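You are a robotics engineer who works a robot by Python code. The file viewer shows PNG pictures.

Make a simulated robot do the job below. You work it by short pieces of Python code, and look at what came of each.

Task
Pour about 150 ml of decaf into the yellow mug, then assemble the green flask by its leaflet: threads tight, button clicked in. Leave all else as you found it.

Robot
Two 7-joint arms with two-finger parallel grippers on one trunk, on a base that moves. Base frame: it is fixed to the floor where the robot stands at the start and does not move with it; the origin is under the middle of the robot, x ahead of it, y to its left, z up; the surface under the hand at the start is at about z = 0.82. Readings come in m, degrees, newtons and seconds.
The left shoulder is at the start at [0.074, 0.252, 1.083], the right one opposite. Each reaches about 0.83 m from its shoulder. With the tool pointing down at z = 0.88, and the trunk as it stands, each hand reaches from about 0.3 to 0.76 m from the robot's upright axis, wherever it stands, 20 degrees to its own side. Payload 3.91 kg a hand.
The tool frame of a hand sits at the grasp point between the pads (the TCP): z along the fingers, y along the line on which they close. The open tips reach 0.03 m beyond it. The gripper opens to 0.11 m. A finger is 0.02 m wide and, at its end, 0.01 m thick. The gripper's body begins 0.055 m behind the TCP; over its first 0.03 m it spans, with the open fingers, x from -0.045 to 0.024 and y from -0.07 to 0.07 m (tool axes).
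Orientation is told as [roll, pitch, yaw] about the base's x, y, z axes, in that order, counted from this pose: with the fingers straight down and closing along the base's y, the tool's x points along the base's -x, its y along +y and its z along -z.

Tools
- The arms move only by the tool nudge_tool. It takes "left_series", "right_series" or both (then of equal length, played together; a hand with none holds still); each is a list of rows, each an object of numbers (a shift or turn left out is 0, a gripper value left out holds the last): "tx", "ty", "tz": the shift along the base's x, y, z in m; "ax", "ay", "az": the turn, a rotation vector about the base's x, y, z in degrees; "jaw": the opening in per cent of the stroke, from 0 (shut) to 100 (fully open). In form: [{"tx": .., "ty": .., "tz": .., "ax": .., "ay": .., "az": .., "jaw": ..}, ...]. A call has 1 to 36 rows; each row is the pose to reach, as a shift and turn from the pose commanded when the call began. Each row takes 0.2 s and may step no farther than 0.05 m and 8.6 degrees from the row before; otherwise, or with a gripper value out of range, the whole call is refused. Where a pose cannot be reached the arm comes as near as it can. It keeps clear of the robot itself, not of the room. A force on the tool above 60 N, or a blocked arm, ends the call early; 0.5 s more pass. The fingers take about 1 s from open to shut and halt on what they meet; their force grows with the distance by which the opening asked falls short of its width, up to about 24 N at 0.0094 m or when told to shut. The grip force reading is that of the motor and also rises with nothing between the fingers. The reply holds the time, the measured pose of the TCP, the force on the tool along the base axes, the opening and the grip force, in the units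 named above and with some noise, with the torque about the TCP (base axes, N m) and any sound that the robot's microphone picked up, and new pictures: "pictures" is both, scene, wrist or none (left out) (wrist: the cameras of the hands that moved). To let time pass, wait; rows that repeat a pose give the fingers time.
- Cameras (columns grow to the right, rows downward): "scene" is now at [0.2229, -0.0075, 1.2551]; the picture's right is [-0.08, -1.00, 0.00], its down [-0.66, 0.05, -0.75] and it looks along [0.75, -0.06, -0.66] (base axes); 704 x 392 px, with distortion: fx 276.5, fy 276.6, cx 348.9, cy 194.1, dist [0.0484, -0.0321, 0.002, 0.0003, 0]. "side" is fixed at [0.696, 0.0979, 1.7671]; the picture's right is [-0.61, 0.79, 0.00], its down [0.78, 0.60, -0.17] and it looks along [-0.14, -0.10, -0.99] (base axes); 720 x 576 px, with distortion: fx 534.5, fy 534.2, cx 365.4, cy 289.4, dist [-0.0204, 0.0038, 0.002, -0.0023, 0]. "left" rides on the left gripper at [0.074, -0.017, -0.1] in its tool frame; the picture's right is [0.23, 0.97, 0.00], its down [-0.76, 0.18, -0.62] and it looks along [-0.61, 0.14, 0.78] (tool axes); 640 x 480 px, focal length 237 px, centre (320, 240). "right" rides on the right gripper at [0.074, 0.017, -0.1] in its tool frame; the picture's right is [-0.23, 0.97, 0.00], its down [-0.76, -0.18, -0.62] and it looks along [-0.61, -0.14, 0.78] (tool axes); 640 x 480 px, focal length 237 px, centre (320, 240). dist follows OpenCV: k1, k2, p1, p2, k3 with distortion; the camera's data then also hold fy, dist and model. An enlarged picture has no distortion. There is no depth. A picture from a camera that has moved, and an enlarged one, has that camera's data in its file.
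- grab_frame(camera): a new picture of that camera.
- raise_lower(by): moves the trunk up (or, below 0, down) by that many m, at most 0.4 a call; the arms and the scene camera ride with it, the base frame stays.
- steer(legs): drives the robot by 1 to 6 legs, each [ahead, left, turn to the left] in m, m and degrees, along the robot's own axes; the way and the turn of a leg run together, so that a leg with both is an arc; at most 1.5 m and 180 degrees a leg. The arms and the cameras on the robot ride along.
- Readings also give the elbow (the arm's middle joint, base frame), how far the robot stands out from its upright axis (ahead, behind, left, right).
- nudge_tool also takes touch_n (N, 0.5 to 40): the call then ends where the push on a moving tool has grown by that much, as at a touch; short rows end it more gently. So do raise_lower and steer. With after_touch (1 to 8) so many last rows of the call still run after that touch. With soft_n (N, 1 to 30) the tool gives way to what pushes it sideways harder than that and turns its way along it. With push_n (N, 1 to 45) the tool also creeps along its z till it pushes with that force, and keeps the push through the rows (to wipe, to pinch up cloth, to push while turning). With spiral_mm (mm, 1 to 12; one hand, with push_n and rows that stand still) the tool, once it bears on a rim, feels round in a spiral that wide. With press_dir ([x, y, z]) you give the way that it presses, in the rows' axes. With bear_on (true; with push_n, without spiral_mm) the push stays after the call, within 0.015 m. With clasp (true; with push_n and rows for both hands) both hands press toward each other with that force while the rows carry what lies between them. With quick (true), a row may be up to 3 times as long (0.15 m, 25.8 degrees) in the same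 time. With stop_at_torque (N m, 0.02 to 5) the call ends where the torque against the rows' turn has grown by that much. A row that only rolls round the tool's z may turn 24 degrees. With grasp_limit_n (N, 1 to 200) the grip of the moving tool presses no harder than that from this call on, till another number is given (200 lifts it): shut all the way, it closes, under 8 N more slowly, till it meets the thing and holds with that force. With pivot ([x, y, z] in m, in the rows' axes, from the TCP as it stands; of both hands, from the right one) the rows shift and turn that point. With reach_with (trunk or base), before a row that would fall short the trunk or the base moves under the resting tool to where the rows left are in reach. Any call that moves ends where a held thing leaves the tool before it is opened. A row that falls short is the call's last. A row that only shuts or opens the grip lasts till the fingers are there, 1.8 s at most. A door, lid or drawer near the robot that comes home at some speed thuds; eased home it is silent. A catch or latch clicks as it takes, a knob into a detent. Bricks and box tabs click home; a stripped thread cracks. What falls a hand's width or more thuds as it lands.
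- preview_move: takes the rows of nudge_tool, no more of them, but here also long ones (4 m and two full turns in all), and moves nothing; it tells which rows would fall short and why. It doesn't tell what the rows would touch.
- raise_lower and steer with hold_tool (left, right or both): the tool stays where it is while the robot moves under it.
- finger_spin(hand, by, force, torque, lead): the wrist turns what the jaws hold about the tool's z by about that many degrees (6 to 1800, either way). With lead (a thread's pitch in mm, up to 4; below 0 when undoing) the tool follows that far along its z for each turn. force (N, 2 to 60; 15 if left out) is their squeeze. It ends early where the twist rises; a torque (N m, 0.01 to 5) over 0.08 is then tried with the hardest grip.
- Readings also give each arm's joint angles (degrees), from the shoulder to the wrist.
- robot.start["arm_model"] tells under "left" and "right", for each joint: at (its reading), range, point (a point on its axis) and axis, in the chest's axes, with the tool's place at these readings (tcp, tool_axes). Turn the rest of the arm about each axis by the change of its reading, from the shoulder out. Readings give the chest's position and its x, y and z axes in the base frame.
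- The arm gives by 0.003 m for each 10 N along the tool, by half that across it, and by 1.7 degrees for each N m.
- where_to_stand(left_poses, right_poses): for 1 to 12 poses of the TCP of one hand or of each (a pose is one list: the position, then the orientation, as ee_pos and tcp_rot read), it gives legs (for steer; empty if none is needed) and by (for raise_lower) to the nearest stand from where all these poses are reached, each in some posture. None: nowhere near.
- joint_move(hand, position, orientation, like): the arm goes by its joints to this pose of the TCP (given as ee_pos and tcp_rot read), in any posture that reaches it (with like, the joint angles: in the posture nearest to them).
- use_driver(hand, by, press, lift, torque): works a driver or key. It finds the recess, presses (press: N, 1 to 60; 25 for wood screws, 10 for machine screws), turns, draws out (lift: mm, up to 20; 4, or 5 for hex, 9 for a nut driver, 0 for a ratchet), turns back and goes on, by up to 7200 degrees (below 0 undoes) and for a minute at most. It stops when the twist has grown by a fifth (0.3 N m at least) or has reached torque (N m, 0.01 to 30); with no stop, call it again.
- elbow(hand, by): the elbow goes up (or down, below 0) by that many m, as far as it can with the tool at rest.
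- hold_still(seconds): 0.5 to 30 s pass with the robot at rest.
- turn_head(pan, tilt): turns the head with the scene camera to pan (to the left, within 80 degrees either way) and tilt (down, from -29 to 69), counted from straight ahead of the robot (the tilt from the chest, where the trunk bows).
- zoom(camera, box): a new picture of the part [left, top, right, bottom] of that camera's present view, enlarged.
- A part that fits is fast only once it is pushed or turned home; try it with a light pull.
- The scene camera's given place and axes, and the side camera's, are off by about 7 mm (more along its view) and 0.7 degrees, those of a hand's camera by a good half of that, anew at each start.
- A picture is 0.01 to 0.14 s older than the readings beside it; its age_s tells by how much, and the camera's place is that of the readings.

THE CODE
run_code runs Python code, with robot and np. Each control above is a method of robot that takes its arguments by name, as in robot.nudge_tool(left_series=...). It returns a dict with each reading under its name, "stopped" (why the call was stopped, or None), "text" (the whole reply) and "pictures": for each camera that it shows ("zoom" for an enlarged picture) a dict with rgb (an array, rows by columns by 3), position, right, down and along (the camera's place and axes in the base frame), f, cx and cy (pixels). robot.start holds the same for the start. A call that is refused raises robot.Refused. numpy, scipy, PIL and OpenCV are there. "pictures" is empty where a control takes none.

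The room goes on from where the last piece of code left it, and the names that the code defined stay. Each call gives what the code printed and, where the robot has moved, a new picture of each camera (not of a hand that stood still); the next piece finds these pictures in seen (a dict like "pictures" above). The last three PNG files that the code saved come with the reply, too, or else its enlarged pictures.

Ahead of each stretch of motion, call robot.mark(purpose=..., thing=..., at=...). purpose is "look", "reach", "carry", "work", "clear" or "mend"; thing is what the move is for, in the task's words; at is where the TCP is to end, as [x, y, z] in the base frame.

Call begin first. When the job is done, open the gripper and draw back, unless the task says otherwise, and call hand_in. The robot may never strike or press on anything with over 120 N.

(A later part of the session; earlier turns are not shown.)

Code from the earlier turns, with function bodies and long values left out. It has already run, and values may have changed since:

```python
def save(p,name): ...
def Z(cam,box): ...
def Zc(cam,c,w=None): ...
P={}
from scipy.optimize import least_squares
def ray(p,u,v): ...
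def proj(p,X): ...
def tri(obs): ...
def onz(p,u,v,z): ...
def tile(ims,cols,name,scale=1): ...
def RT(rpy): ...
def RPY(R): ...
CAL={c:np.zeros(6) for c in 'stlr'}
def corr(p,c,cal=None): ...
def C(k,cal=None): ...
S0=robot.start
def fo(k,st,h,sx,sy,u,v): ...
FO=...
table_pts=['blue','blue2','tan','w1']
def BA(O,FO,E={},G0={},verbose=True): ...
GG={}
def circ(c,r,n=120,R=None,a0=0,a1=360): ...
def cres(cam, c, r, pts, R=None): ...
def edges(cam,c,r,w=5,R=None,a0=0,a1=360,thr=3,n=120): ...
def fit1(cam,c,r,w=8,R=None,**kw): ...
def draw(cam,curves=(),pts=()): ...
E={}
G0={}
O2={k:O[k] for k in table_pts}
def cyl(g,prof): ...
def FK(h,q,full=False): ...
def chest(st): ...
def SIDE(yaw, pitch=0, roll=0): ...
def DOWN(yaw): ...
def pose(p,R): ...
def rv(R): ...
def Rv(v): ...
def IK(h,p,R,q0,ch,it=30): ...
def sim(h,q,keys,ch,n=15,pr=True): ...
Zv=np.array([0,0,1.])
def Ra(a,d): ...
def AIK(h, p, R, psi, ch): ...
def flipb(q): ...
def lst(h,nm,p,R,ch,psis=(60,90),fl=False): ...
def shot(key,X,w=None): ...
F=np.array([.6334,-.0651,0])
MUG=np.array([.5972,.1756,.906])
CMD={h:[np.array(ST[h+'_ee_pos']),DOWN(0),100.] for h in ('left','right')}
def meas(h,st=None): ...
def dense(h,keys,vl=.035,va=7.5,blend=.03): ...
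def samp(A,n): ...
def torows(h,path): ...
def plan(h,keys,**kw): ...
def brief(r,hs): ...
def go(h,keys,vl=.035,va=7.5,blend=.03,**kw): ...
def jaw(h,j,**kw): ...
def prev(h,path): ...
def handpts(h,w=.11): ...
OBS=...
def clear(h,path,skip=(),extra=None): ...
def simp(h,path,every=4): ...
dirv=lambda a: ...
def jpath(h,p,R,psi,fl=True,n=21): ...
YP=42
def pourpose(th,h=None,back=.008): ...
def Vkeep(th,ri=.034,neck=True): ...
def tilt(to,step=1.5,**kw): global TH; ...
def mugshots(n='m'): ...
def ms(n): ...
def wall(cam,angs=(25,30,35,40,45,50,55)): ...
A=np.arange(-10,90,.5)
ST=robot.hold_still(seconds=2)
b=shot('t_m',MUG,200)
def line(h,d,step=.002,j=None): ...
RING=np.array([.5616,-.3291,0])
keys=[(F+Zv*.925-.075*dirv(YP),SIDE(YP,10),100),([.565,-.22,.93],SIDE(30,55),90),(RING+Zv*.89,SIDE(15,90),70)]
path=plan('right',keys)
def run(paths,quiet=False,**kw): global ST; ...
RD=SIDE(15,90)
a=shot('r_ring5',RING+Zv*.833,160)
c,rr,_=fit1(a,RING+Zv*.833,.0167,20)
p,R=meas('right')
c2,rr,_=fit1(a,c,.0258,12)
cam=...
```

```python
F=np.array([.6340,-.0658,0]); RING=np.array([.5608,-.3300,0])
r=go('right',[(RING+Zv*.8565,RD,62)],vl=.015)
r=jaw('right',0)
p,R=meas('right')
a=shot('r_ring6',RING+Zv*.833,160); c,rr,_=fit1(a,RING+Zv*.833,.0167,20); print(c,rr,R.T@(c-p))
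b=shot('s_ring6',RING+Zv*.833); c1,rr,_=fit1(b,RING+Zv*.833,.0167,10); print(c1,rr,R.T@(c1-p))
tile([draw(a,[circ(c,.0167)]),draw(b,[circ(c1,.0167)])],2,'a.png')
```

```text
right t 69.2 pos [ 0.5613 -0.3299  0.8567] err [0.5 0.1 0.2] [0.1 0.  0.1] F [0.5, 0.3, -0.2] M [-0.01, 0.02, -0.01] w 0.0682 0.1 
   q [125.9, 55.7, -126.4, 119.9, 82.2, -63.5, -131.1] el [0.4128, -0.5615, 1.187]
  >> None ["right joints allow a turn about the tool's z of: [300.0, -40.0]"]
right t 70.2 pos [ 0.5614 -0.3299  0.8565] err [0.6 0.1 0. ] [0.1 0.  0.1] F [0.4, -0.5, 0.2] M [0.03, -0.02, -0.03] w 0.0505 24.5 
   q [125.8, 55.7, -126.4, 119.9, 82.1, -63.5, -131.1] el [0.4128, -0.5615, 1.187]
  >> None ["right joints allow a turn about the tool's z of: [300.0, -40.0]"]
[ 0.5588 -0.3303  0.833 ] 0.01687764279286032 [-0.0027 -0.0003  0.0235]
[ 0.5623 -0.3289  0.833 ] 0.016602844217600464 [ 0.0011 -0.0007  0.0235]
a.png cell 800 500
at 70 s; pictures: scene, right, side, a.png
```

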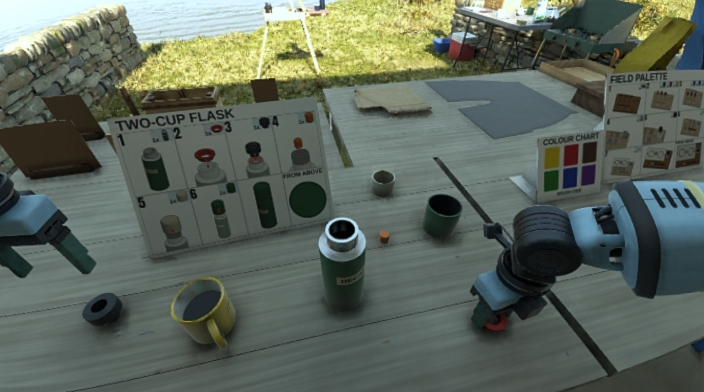

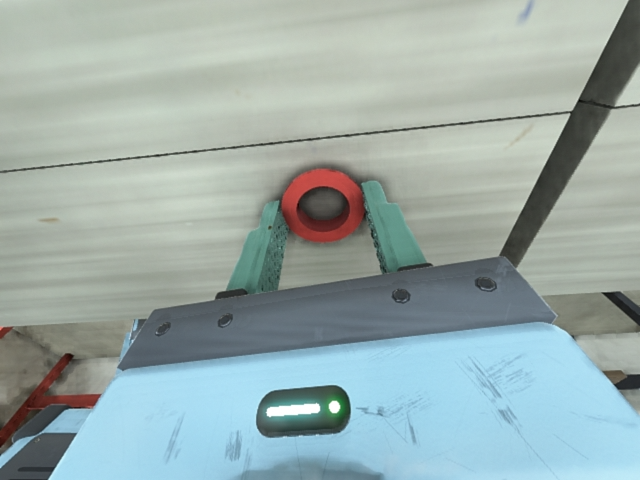

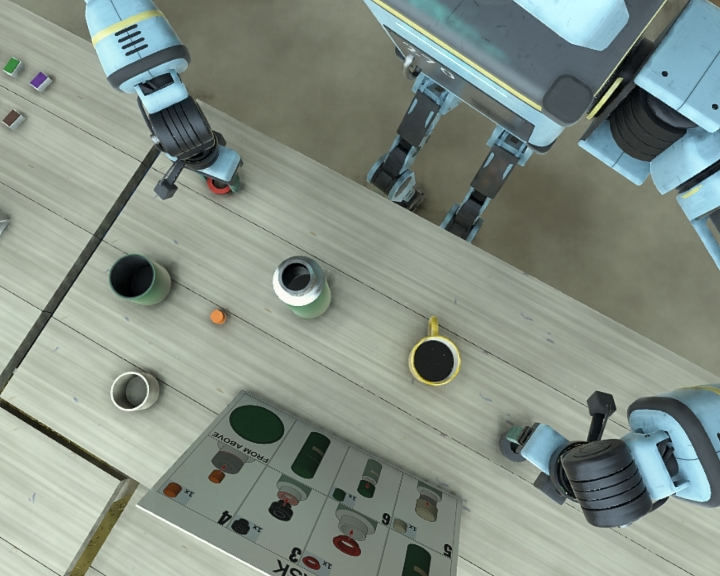

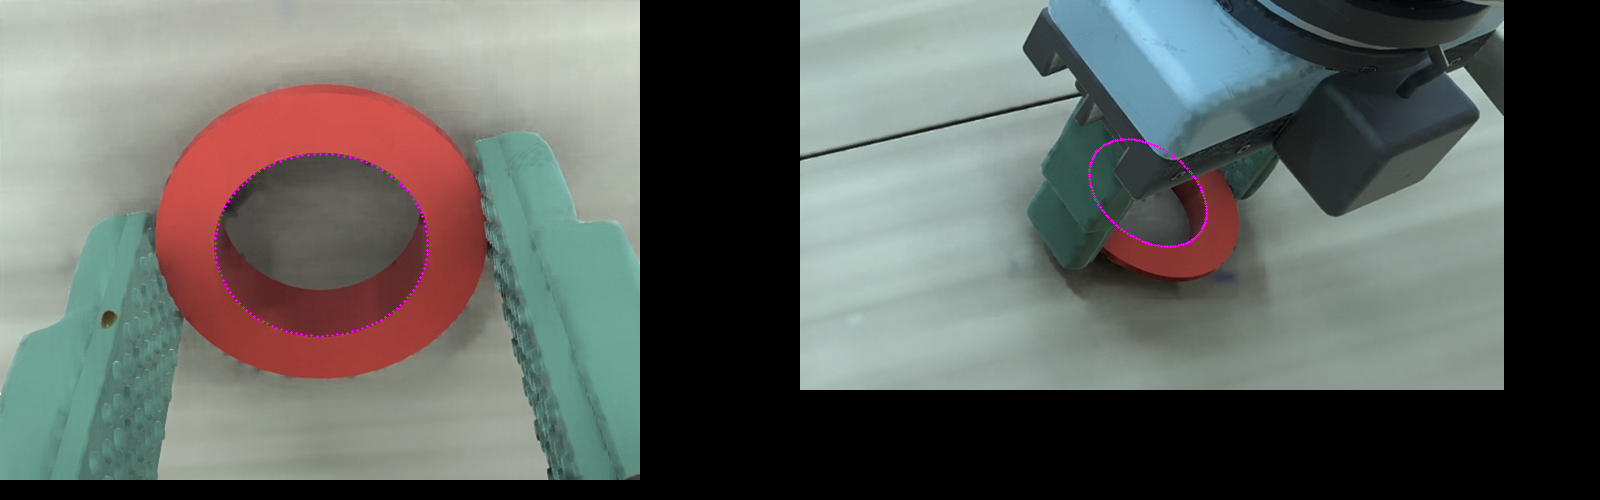

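```python
CAL6={k:v.copy() for k,v in CAL.items()}
CAL={k:np.concatenate([v,[0,0,0]]) for k,v in CAL6.items()}
def corr(p,c,cal=None):
    d=(cal or CAL)[c]
    M=np.stack([p['right'],p['down'],p['along']],1)
    M2=M@Rv(d[3:6])
    q=dict(p); q['position']=np.array(p['position'])+M@d[:3]; q['right'],q['down'],q['along']=M2.T
    q['f']=p['f']*(1+d[6]); q['cx']=p['cx']+p['f']*d[7]; q['cy']=p['cy']+p['f']*d[8]
    return q
def BA(O,FO,E,G0,sf=.01,sc=.005,verbose=True):
    ks=list(O); gs=list(E)
    x0=np.concatenate([np.concatenate([CAL[c] for c in 'stlr']),[0.01,0,0.03,0.82]]+[tri([(C(a),u,w) for a,u,w in O[k]])[0] for k in ks]+[G0[g] for g in gs])
    def res(x,pr=False):
        cal={c:x[9*i:9*i+9] for i,c in enumerate('stlr')}; a,dl,zt,zT=x[36:40]; out=[]; cache={}
        def CC(k):
            if k not in cache: cache[k]=C(k,cal)
            return cache[k]
        for c in 'stlr':
            s=1 if c in 'st' else .6
            out+=list(cal[c]/np.array([s*.004,s*.004,s*.007,s*.007,s*.007,s*.007,sf,sc,sc]))
        out+=[(a-.01)/.001,dl/.001,(zt-.03)/.001,(zT-.82)/.004]
        es=[]
        for k,p,R,w,sx,sy,u,v in FO:
            X=p+R@np.array([sx*a,sy*(w/2+dl),zt]); c=CC(k)
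            e=(proj(c,X)[0]-[u,v])*np.linalg.norm(X-c['position'])/c['f']; out+=list(e/.0003); es.append((k,np.round(e*1000,1).tolist()))
        if pr: print(es)
        for i,k in enumerate(ks):
            X=x[40+3*i:43+3*i]
            if k in table_pts: out.append((X[2]-zT)/.0003)
            for n,u,v in O[k]:
                c=CC(n); e=(proj(c,X)[0]-[u,v])*np.linalg.norm(X-c['position'])/c['f']; out+=list(e/.0008)
        j=40+3*len(ks)
        for g in gs:
            n=len(G0[g]); q=x[j:j+n]; j+=n; es=[]; out+=list((q-G0[g])/.1)
            for k,ri,pts in E[g]:
                e=cres(CC(k),q[:3],q[3+ri],pts); out+=list(e/.0003*np.sqrt(4/len(pts))); es.append(np.sqrt(np.mean(e**2))*1000)
            if pr: print(g,q,np.round(es,2)); GG[g]=q.copy()
        return np.array(out)
    s=least_squares(res,x0,x_scale=.001,max_nfev=12)
    for i,c in enumerate('stlr'): CAL[c]=s.x[9*i:9*i+9]; print(c,CAL[c][:3]*1000,np.degrees(CAL[c][3:6]),CAL[c][6:])
    print('finger,table',s.x[36:40],'cost',s.cost)
    res(s.x,verbose); return s
E['ring'].append(('r_ring5',1,fit1(C('r_ring5'),[.5602,-.3307,.833],.0167,8)[2]))
E['stop'].append(('l3_stop',1,fit1(C('l3_stop'),[.6257,.3682,.8637],.0125,8)[2]))
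s=BA(O2,FO,E,G0)
p,R=meas('right')
for z in (.832,.833,.834,.835):
    c,rr,_=fit1(C('r_ring6'),[.560,-.330,z],.0167,20); c1,r1,_=fit1(C('s_ring6'),[.562,-.329,z],.0167,8); print(z,rr,R.T@(c-p),r1,R.T@(c1-p))
```

```text
s [-3.7128  3.2029  2.6887] [ 0.0905 -0.3327  0.1925] [ 0.0012 -0.0051  0.0018]
t [  8.9552   1.0839 -10.6303] [-0.3849 -0.0255  0.4296] [0.0055 0.0009 0.006 ]
l [ 0.3993 -0.5801 11.4822] [-0.4367 -0.0511 -0.2672] [-0.0048  0.001   0.004 ]
r [-1.9895 -1.2439 -3.2263] [-0.1382  0.384   0.0989] [-0.0004  0.0046 -0.0101]
finger,table [0.0096 0.0007 0.0295 0.8211] cost 92.54621123960419
[('s_LL', [-0.0, -0.2]), ('s_LL', [-0.5, -0.0]), ('s_LR', [0.2, -0.3]), ('s_RL', [0.0, 0.4]), ('s_RR', [-0.2, 0.2]), ('s_RR', [-0.3, 0.1]), ('t_RR', [-0.2, 0.4]), ('t_RL', [-0.1, -0.1]), ('t_LR', [0.5, -0.0]), ('t_LL', [0.4, 0.1]), ('l_1', [-0.4, 0.3]), ('l_1', [-0.3, 0.5]), ('l_2', [-0.2, 0.0]), ('l_2', [-0.1, -0.0]), ('r_1', [0.3, 0.1]), ('r_1', [0.3, 0.0]), ('r_2', [-0.3, -0.1]), ('r_2', [0.0, -0.6])]
neck [ 0.6334 -0.0661  1.0109  0.026   0.0209] [0.13 0.14 0.13 0.12 0.11 0.12 0.55 0.25 0.25]
ring [ 0.5615 -0.3299  0.8348  0.0258  0.0166] [0.15 0.13 0.07 0.09 0.16 0.19 0.06 0.08 0.22 0.18 0.32]
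stop [0.6258 0.3685 0.8636 0.0255 0.0126] [0.14 0.28 0.45 0.2  0.55 0.46]
btn [ 0.7601 -0.1716  0.8441  0.0104] [0.15 0.22 0.19 0.18]
out [ 0.7894 -0.3129  0.8983  0.0381] [0.36 0.23]
in [ 0.9417 -0.1992  0.8708  0.0321  0.0289] [0.2  0.16 0.18 0.21]
mug [0.5979 0.1745 0.9061 0.0401] [0.14 0.4  0.15 0.18 0.43]
0.832 0.01693547324104045 [-0.0029 -0.0005  0.0245] 0.016683253051305125 [0.0009 0.0014 0.0245]
0.833 0.01680277230255745 [-0.0023 -0.0004  0.0235] 0.01668464680254194 [0.0007 0.0008 0.0235]
0.834 0.01666888545098366 [-0.0017 -0.0003  0.0225] 0.016723735921641066 [0.0005 0.0001 0.0225]
0.835 0.016535400055767445 [-0.0011 -0.0002  0.0215] 0.016596383925130406 [ 0.0001 -0.0005  0.0215]
at 70 s; pictures: none, as the robot has not moved
```

```python
for k in ['s5_neck','t5_neck']: print(fit1(C(k),[.634,-.066,1.0109],.021,10)[:2])
F=np.array([.6339,-.0664,0]); OBS['flask'][:2]=F[:2]; OBS.pop('ring')
tgt=F+Zv*1.052-RD@[-.0006,0,0]
keys=[(RING+Zv*.90+[0,.005,0],RD),(F+[-.025,-.09,1.07],RD),(tgt+Zv*.015,RD),(tgt,RD,None,.4)]
path=plan('right',keys); clear('right',[(p,R,46) for p,R,j in path[1:]],extra=circ([0,0,.0355],.021,20))
robot.mark(purpose='carry',thing='red ring',at=(F+Zv*1.04).tolist())
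r=run({'right':path})
p,R=meas('right')
a=shot('r_7',p+R@[0,0,.03],130); b=shot('s_7',F+Zv*1.015); t=shot('t_7',F+Zv*1.015)
c=p+R@[-.0006,0,.0213]
cur=[circ(c,.0167,50),circ(c-Zv*.014,.0167,50),circ(F+Zv*1.0109,.021,50),circ(F+Zv*1.0109,.026,50)]
tile([a,b,draw(a,cur),draw(b,cur)],2,'a.png')
```

```text
(array([ 0.6338, -0.0667,  1.0109]), np.float64(0.020920316267451337))
(array([ 0.634 , -0.0667,  1.0109]), np.float64(0.0209713922333615))
{'table': (0.038, 0), 'flask': (0.005, 12)}
right t 73.4 pos [ 0.6338 -0.0651  1.0545] err [-0.7  1.1  2.5] [0.2 0.1 0.1] F [-0.5, 0.1, 0.5] M [0.01, 0.01, 0.01] w 0.0505 24.4 
   q [136.3, 12.8, -105.6, 89.9, 112.3, -80.3, -122.9] el [0.5157, -0.3479, 1.2826]
  >> None ["right joints allow a turn about the tool's z of: [260.0, -50.0]"]
a.png cell 800 500
at 73 s; pictures: scene, right, side, a.png
```

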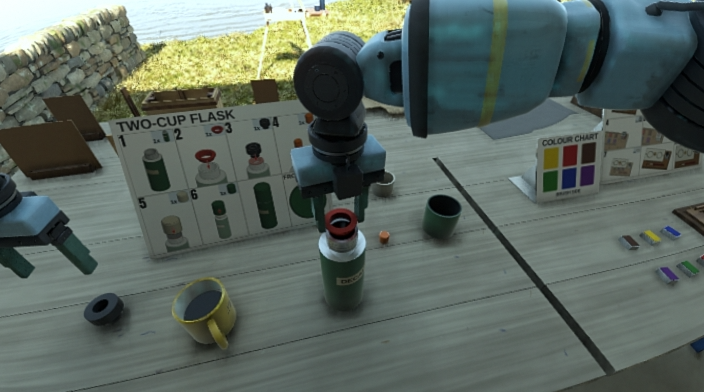

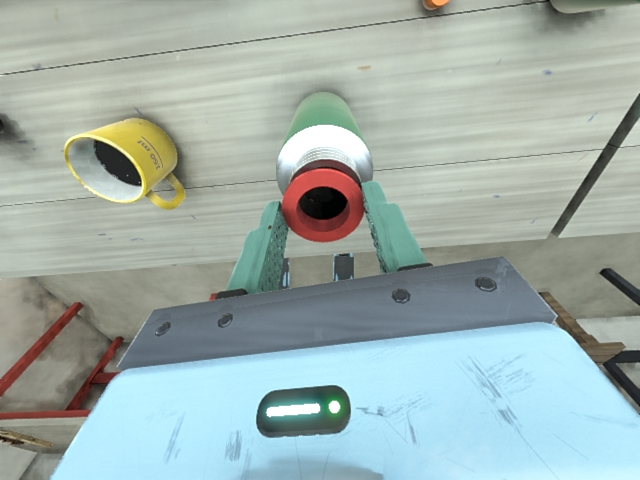

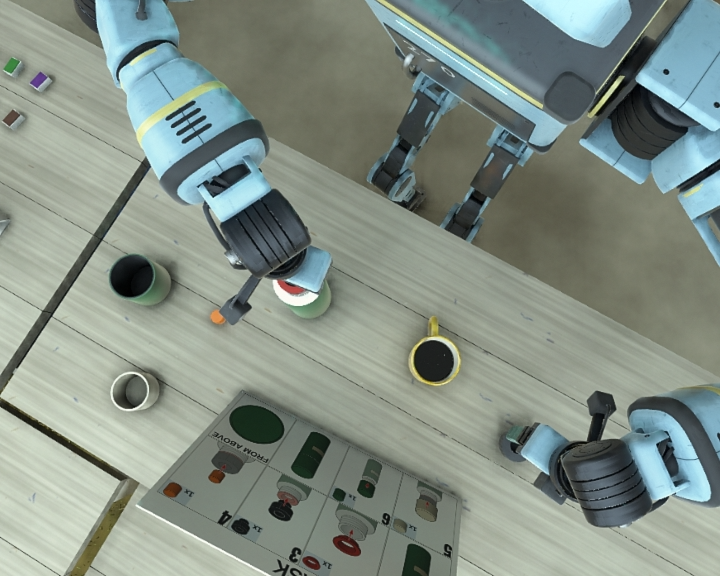

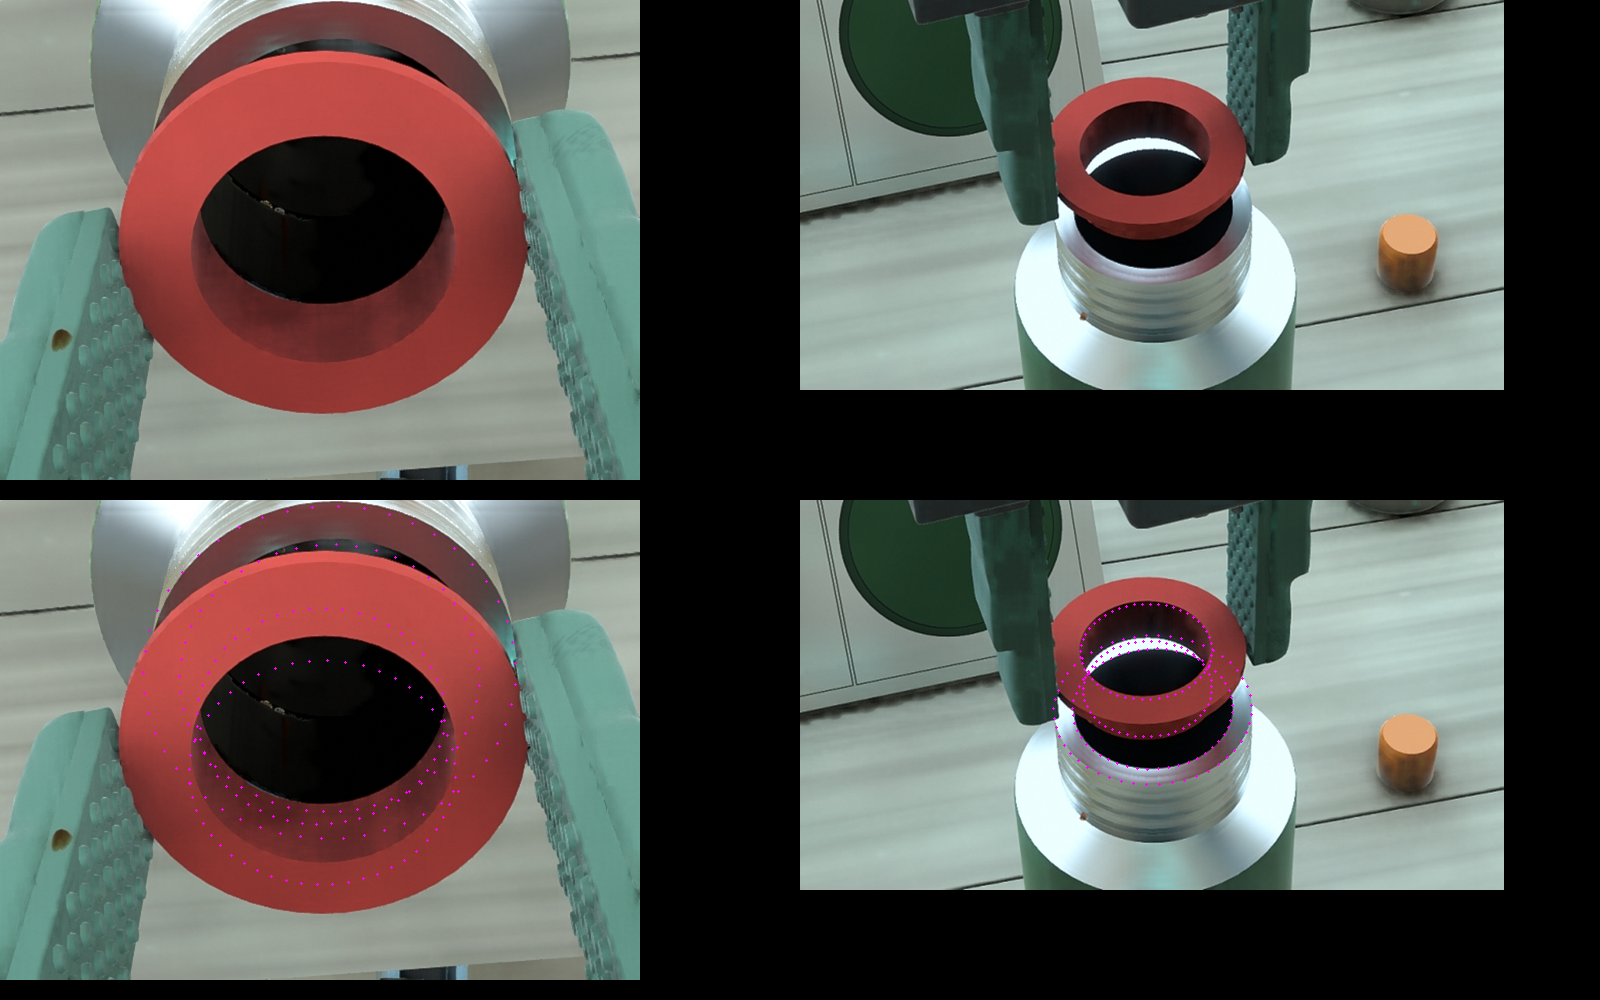

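```python
g=robot.grab_frame(camera='right'); print(g.keys(), g['text'])
def toolcam(h):
    c=S0['pictures'][h]; p0,Rr=meas(h,S0); return Rr.T@(np.array(c['position'])-p0), Rr.T@np.stack([c['right'],c['down'],c['along']],1)
print(toolcam('right'),toolcam('left'))
for k in ['r_ring6','r_7']:
    print(k,P[k]['position'],P[k]['position']-RD@[.074,.017,-.1])
for i in range(4):
    c=robot.grab_frame(camera='right')['pictures']['right']; print(c['position']-RD@[.074,.017,-.1], robot.grab_frame(camera='scene')['pictures']['scene']['position'])
for z in (1.030,1.032,1.034,1.036):
    print(z,fit1(C('r_7'),F+Zv*z,.0167,25)[:2],fit1(C('s_7'),F+Zv*z,.0167,8)[:2])
print(fit1(C('r_7'),F+Zv*1.0109,.021,10,a0=-30,a1=50)[:2],fit1(C('s_7'),F+Zv*1.0109,.021,5)[:2])
```

```text
dict_keys(['stopped', 'text', 'taken', 'pictures']) taken
(array([ 0.0745,  0.0168, -0.1017]), array([[-0.2292, -0.7614, -0.6065],
       [ 0.9733, -0.1803, -0.1415],
       [-0.0016, -0.6227,  0.7824]])) (array([ 0.0737, -0.0175, -0.0987]), array([[ 0.2239, -0.763 , -0.6063],
       [ 0.9746,  0.1745,  0.1404],
       [-0.0014, -0.6224,  0.7827]]))
r_ring6 [ 0.6357 -0.3278  0.9574] [ 0.5598 -0.3305  0.8574]
r_7 [ 0.7111 -0.0628  1.1544] [ 0.6352 -0.0655  1.0544]
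[ 0.6352 -0.0655  1.0544] [ 0.3403 -0.0574  1.3442]
[ 0.6352 -0.0655  1.0544] [ 0.3403 -0.0574  1.3442]
[ 0.6352 -0.0655  1.0544] [ 0.3403 -0.0574  1.3442]
[ 0.6352 -0.0655  1.0544] [ 0.3403 -0.0574  1.3442]
1.03 (array([ 0.6346, -0.0653,  1.03  ]), np.float64(0.016783046463358202)) (array([ 0.6374, -0.065 ,  1.03  ]), np.float64(0.016819026711669332))
1.032 (array([ 0.6359, -0.0652,  1.032 ]), np.float64(0.0165168534467022)) (array([ 0.6355, -0.0649,  1.032 ]), np.float64(0.01670733192082813))
1.034 (array([ 0.6371, -0.0652,  1.034 ]), np.float64(0.01624995258570361)) (array([ 0.6335, -0.0649,  1.034 ]), np.float64(0.01660106980402119))
1.036 (array([ 0.6384, -0.0651,  1.036 ]), np.float64(0.01598410765634475)) (array([ 0.6316, -0.0648,  1.036 ]), np.float64(0.016493514354727838))
(array([ 0.6249, -0.066 ,  1.0109]), np.float64(0.029087328175730877)) (array([ 0.6339, -0.0666,  1.0109]), np.float64(0.020900454777056245))
at 73 s; pictures: none, as the robot has not moved
```

```python
p0=CMD['right'][0]+[-.0009,-.0009,-.002]
r=run({'right':[(p0-Zv*.0015*i,RD,None) for i in range(8)]},touch_n=3)
a=shot('r_8',F+Zv*1.012,130); b=shot('s_8',F+Zv*1.012)
z=meas('right')[0][2]-.0218
print(fit1(b,F+Zv*z,.0167,8)[:2], P['r_8']['position']-RD@[.074,.017,-.1])
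tile([a,b],2,'a.png')
```

```text
right t 75.4 pos [ 0.6318 -0.067   1.0392] err [-1.8  0.1 -0.3] [0.1 0.  0.1] F [0.5, 0.0, -0.8] M [0.0, 0.02, 0.0] w 0.0505 24.1 
   q [135.1, 13.1, -106.1, 91.1, 110.9, -79.1, -122.1] el [0.5162, -0.3492, 1.2787]
  >> None ["right joints allow a turn about the tool's z of: [320.0, -50.0]"]
(array([ 0.6345, -0.0665,  1.0174]), np.float64(0.01675053473462638)) [ 0.6326 -0.0667  1.0411]
a.png cell 800 500
at 75 s; pictures: scene, right, side, a.png
```

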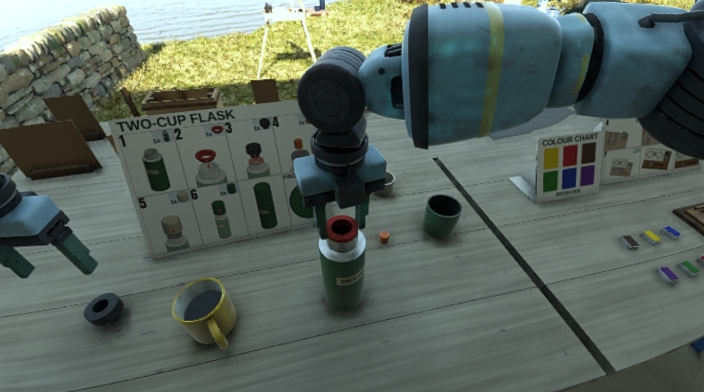

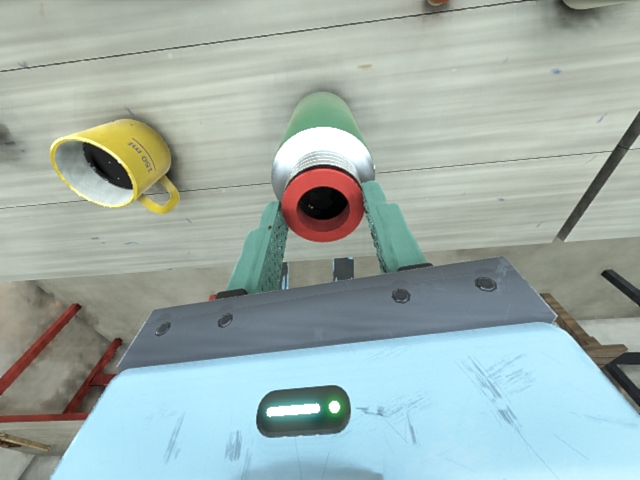

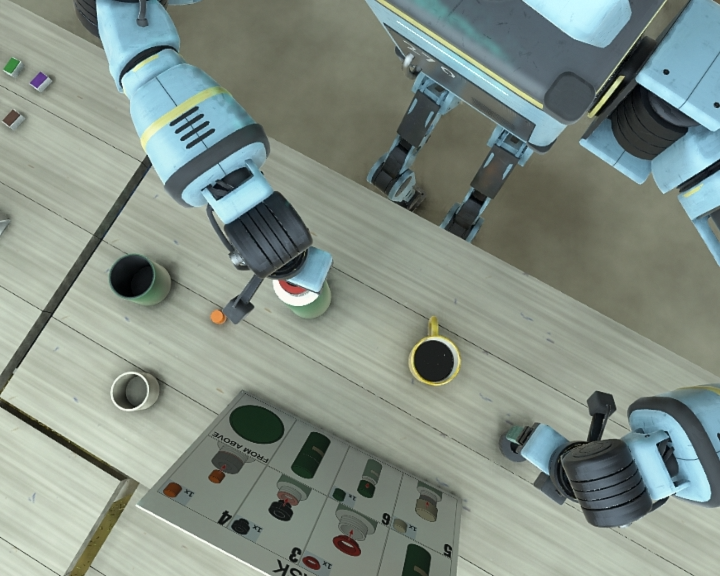

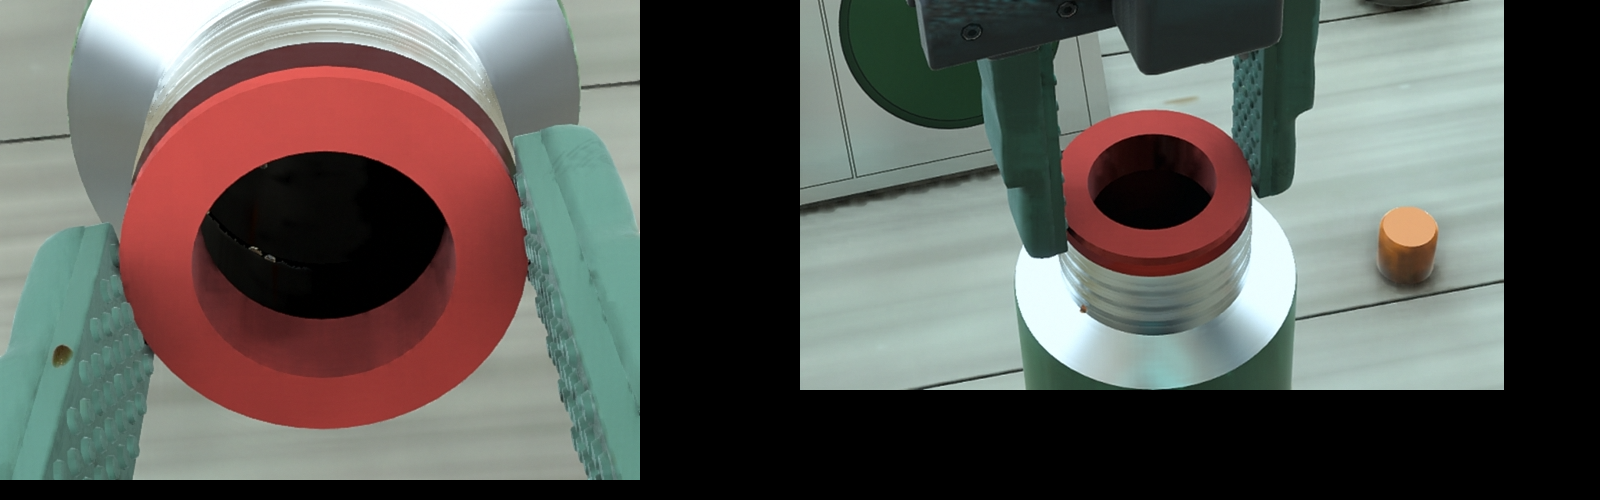

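```python
robot.mark(purpose='work',thing='red ring',at=(F+Zv*1.035).tolist())
r=run({'right':line('right',[0,0,-.009],.0015)},touch_n=10)
a=shot('r_8',F+Zv*1.012,130); b=shot('s_8',F+Zv*1.012)
z=meas('right')[0][2]-.0218
print(fit1(b,F+Zv*z,.0167,8)[:2], P['r_8']['position']-RD@[.074,.017,-.1])
tile([a,b],2,'a.png')
```

```text
right t 77.1 pos [ 0.6338 -0.0663  1.0388] err [0.2 0.8 0. ] [0.1 0.  0.1] F [0.1, 0.5, 1.5] M [-0.03, -0.02, 0.02] w 0.0505 24.1 
   q [134.8, 13.2, -105.9, 90.9, 110.6, -79.4, -122.1] el [0.519, -0.3488, 1.2782]
  >> stopped in row 6 (right hand): the force on the tool changed by as much as was asked; the commanded pose now lies on the row's line, as far along as the tool got ["right joints allow a turn about the tool's z of: [320.0, -50.0]", "stopped in row 6 (right hand): the force on the tool changed by as much as was asked; the commanded pose now lies on the row's line, as far along as the tool got"]
(array([ 0.6352, -0.0668,  1.017 ]), np.float64(0.01673521847927994)) [ 0.6328 -0.0681  1.0405]
a.png cell 800 500
at 77 s; pictures: scene, side, a.png
```

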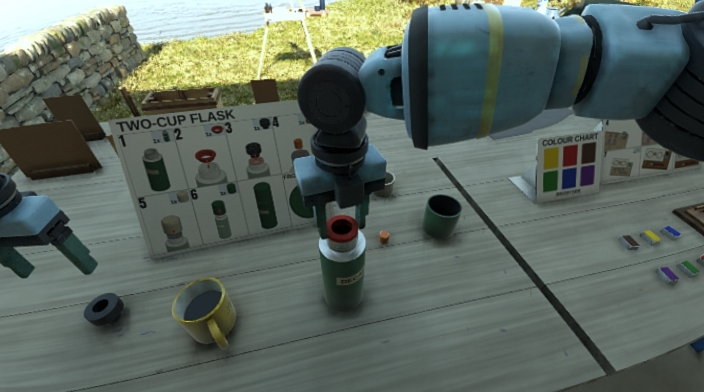

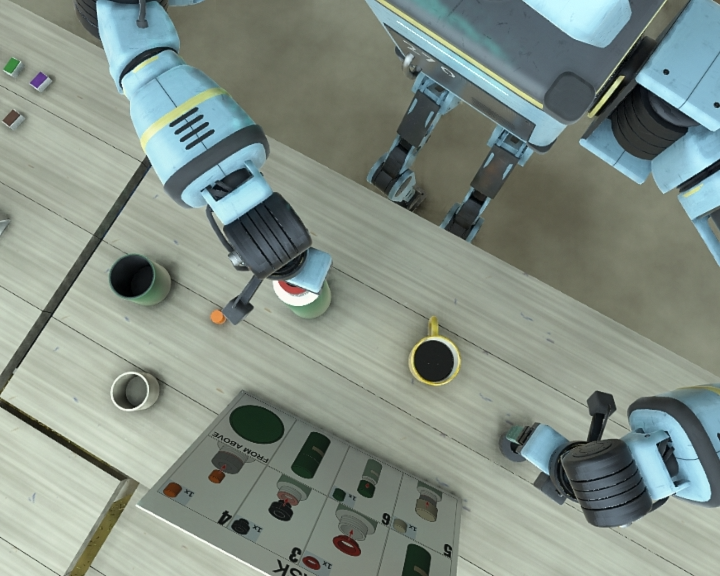

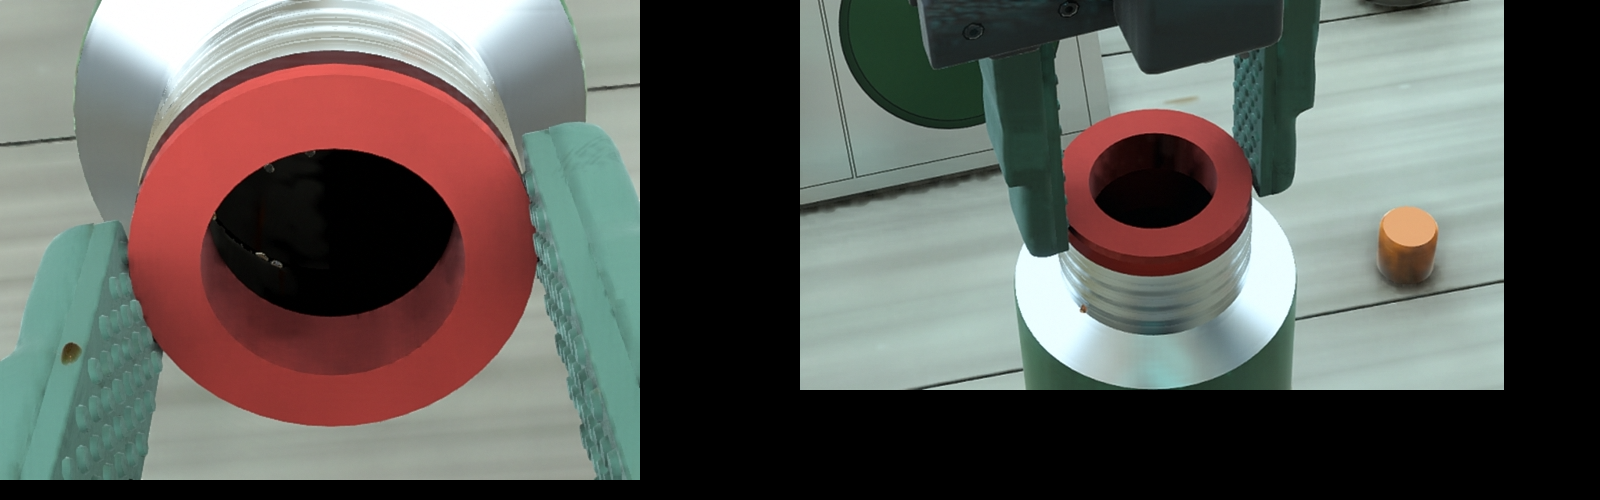

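```python
robot.mark(purpose='clear',thing='red ring',at=CMD['right'][0].tolist())
r=jaw('right',66)
a=shot('r_9',F+Zv*1.012,130); b=shot('s_9',F+Zv*1.012)
for z in (1.013,1.014,1.015): print(fit1(b,F+Zv*z,.0167,8)[:2])
l=shot('l_9',F+Zv*1.012)
tile([a,b],2,'a.png')
```

```text
right t 77.6 pos [ 0.6337 -0.0663  1.0388] err [0.1 0.8 0. ] [0.1 0.  0.1] F [-0.6, 0.4, 0.3] M [0.04, 0.0, 0.0] w 0.0727 0.0 
   q [134.8, 13.2, -105.9, 91.0, 110.6, -79.3, -122.1] el [0.519, -0.3488, 1.2782]
  >> None ["right joints allow a turn about the tool's z of: [320.0, -50.0]"]
(array([ 0.635 , -0.0667,  1.013 ]), np.float64(0.01671836202415132))
(array([ 0.634 , -0.0667,  1.014 ]), np.float64(0.01666834328108933))
(array([ 0.6332, -0.0666,  1.015 ]), np.float64(0.016618088604155007))
a.png cell 800 500
at 78 s; pictures: scene, right, side, a.png
```

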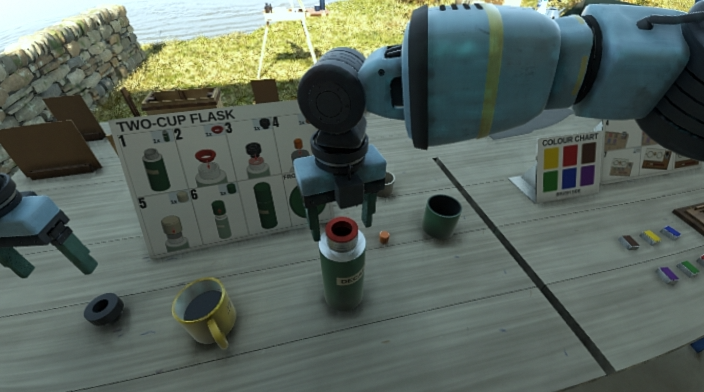

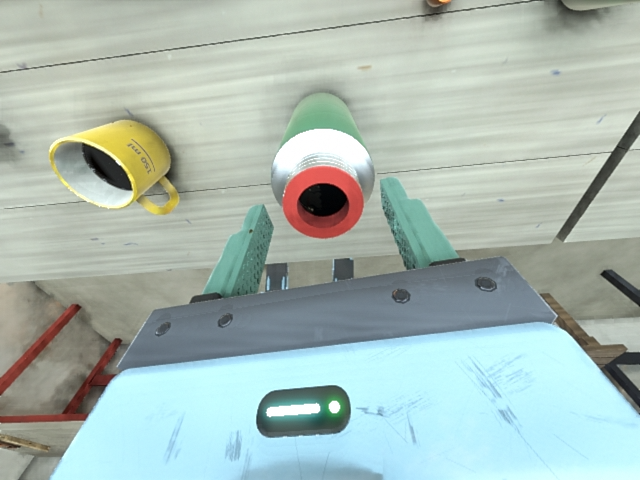

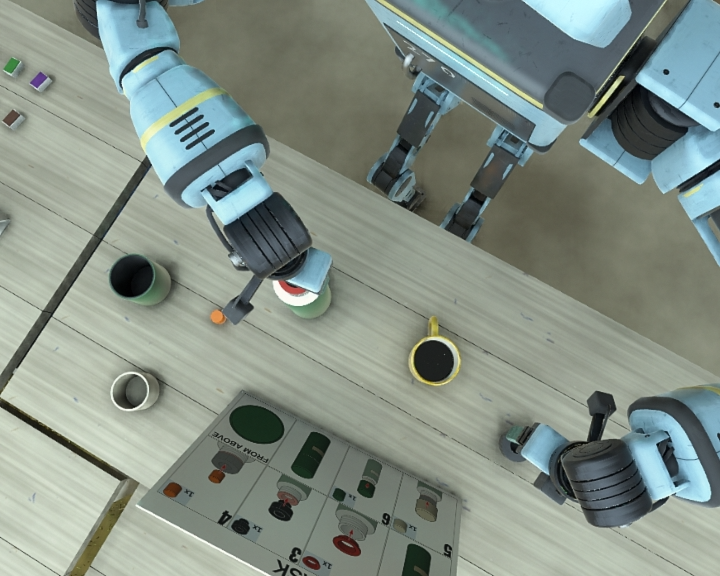

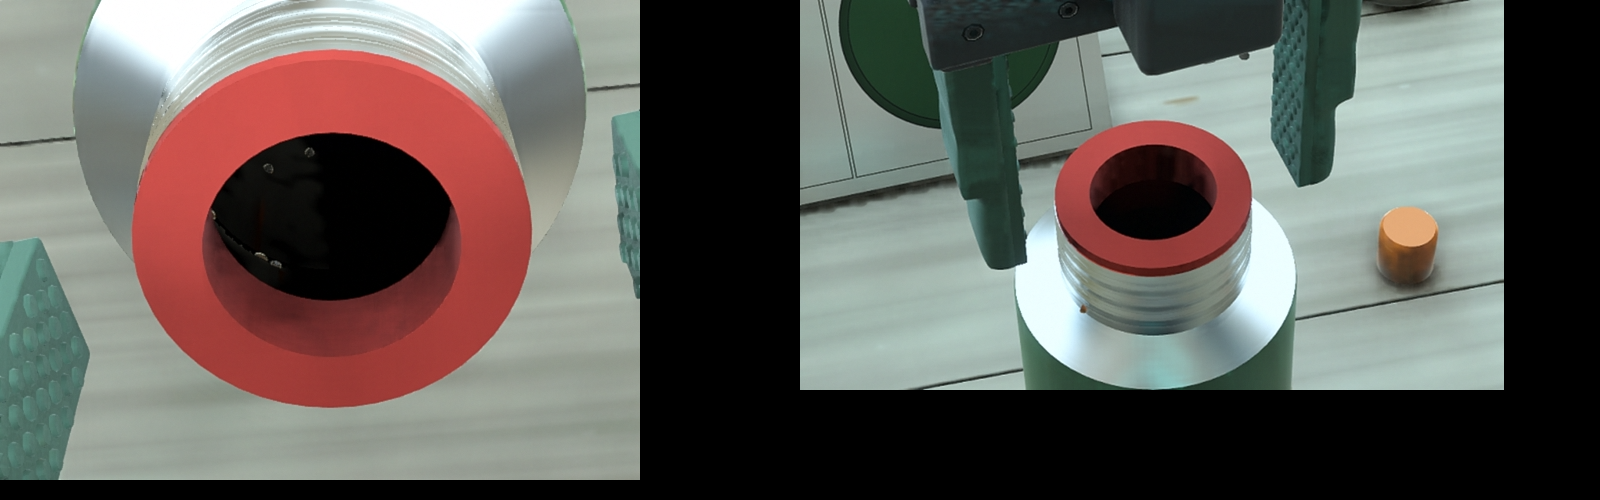

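```python
F=np.array([.6339,-.0666,0]); OBS['flask']=[F[0],F[1],.0385,.985]; OBS['neck']=[F[0],F[1],.026,1.015]
keys=[(F-.03*dirv(25)+Zv*1.05,SIDE(22,78),90),(F-.085*dirv(48)+Zv*.99,SIDE(48,28),100),(F-.045*dirv(45)+Zv*.93,SIDE(45,5)),(F+Zv*.906,SIDE(45,0))]
path=plan('right',keys); clear('right',path); simp('right',path,2); prev('right',path)
```

```text
{'table': (0.025, 15), 'flask': (0.016, 13), 'neck': (0.012, 0)}
0 [ 135.   14. -106.   94.  109.  -78. -121.] [ 0.52 -0.36  1.28] 0.0
2 [ 139.   21. -107.  109.   98.  -69. -117.] [ 0.5  -0.39  1.29] 0.0
4 [ 139.   29. -110.  122.   81.  -59. -111.] [ 0.49 -0.44  1.29] 0.0
6 [ 135.   37. -113.  132.   57.  -52. -104.] [ 0.47 -0.48  1.26] 0.0
8 [ 126.   46. -114.  138.   30.  -46. -101.] [ 0.45 -0.52  1.21] 0.0
10 [ 110.   52. -111.  138.    1.  -41.  -97.] [ 0.43 -0.55  1.14] 0.0
12 [  87.   49. -101.  129.  -33.  -39.  -83.] [ 0.42 -0.53  1.05] 0.0
14 [ 76.  41. -94. 115. -54. -37. -71.] [ 0.42 -0.5   1.  ] 0.0
15 [ 75.  39. -93. 113. -57. -36. -69.] [ 0.42 -0.49  0.99] 0.0
16 rows: every row is in reach
at 78 s; pictures: scene, side
```

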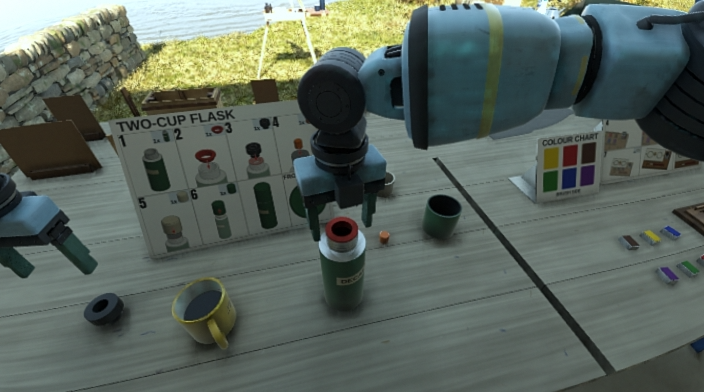

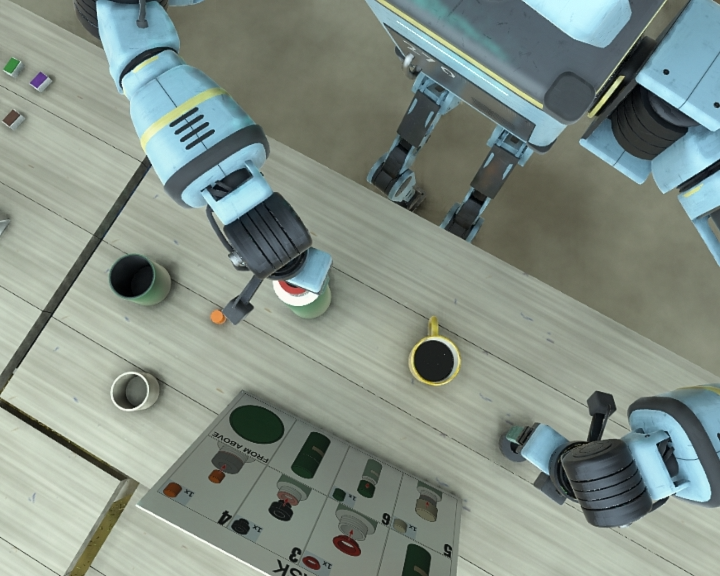

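```python
robot.mark(purpose='reach',thing='green flask',at=(F+Zv*.906).tolist())
r=run({'right':path})
if not r['stopped']:
    r=jaw('right',0)
    STOP=np.array([.6255,.3690,0])
    robot.mark(purpose='reach',thing='stopper',at=(STOP+Zv*.877).tolist())
    r=go('left',[(STOP+Zv*.90,DOWN(0),70),(STOP+Zv*.877,DOWN(0),66,.5)],vl=.03)
TC={'l':(np.array([.074,-.017,-.1]),toolcam('left')[1]),'r':(np.array([.074,.017,-.1]),toolcam('right')[1])}
Mavg=(TC['l'][1]+np.diag([1,-1,1])@TC['r'][1]@np.diag([-1,1,1]))/2
def TCam(k):
    q=dict(P[k]); q['position']=TC[k[0]][0]; q['right'],q['down'],q['along']=TC[k[0]][1].T; return corr(q,k[0])
a=shot('l_10',STOP+Zv*.863,140); b=shot('s_10',STOP+Zv*.855)
p,R=meas('left')
for z in (.011,.013,.015):
    print(z,fit1(TCam('l_10'),[0,0,z],.0126,20)[:2]); c,rr,_=fit1(b,p+R@[0,0,z],.0126,8); print('   ',R.T@(c-p),rr)
tile([a,b],2,'a.png')
```

```text
right t 81.3 pos [ 0.6341 -0.0666  0.9066] err [0.2 0.  0.6] [0.  0.  0.1] F [0.1, -0.3, -0.4] M [-0.03, 0.01, -0.02] w 0.1099 0.0 
   q [74.5, 38.9, -92.4, 112.8, -56.7, -35.6, -69.2] el [0.4171, -0.487, 0.9866]
  >> None ["right joints allow a turn about the tool's z of: [360.0, -130.0]"]
right t 82.4 pos [ 0.634  -0.0665  0.9065] err [0.1 0.1 0.5] [0.  0.  0.1] F [0.4, -0.7, 0.0] M [-0.01, 0.0, 0.02] w 0.077 24.2 
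   q [74.5, 38.9, -92.4, 112.9, -56.7, -35.7, -69.2] el [0.4171, -0.487, 0.9866]
  >> None ["right joints allow a turn about the tool's z of: [360.0, -130.0]"]
left t 84.1 pos [0.6251 0.3669 0.8786] err [-0.4 -2.1  1.6] [ 0.1 -0.  -0.2] F [0.0, -0.1, -0.8] M [-0.01, 0.0, 0.01] w 0.0732 0.0 
   q [99.7, 68.2, -88.7, 99.4, 82.7, -79.2, 31.6] el [0.3514, 0.5044, 1.1293]
  >> None ["left joints allow a turn about the tool's z of: [200.0, -140.0]"]
0.011 (array([0.0017, 0.001 , 0.011 ]), np.float64(0.012162448062511605))
    [ 0.0018 -0.0019  0.011 ] 0.01259691336160726
0.013 (array([0.0004, 0.0013, 0.013 ]), np.float64(0.012401730377074743))
    [ 0.0006 -0.0001  0.013 ] 0.012649211994118855
0.015 (array([-0.0009,  0.0016,  0.015 ]), np.float64(0.012641239594241798))
    [-0.0006  0.0017  0.015 ] 0.012702184588794846
a.png cell 800 500
at 84 s; pictures: scene, right, left, side, a.png
```

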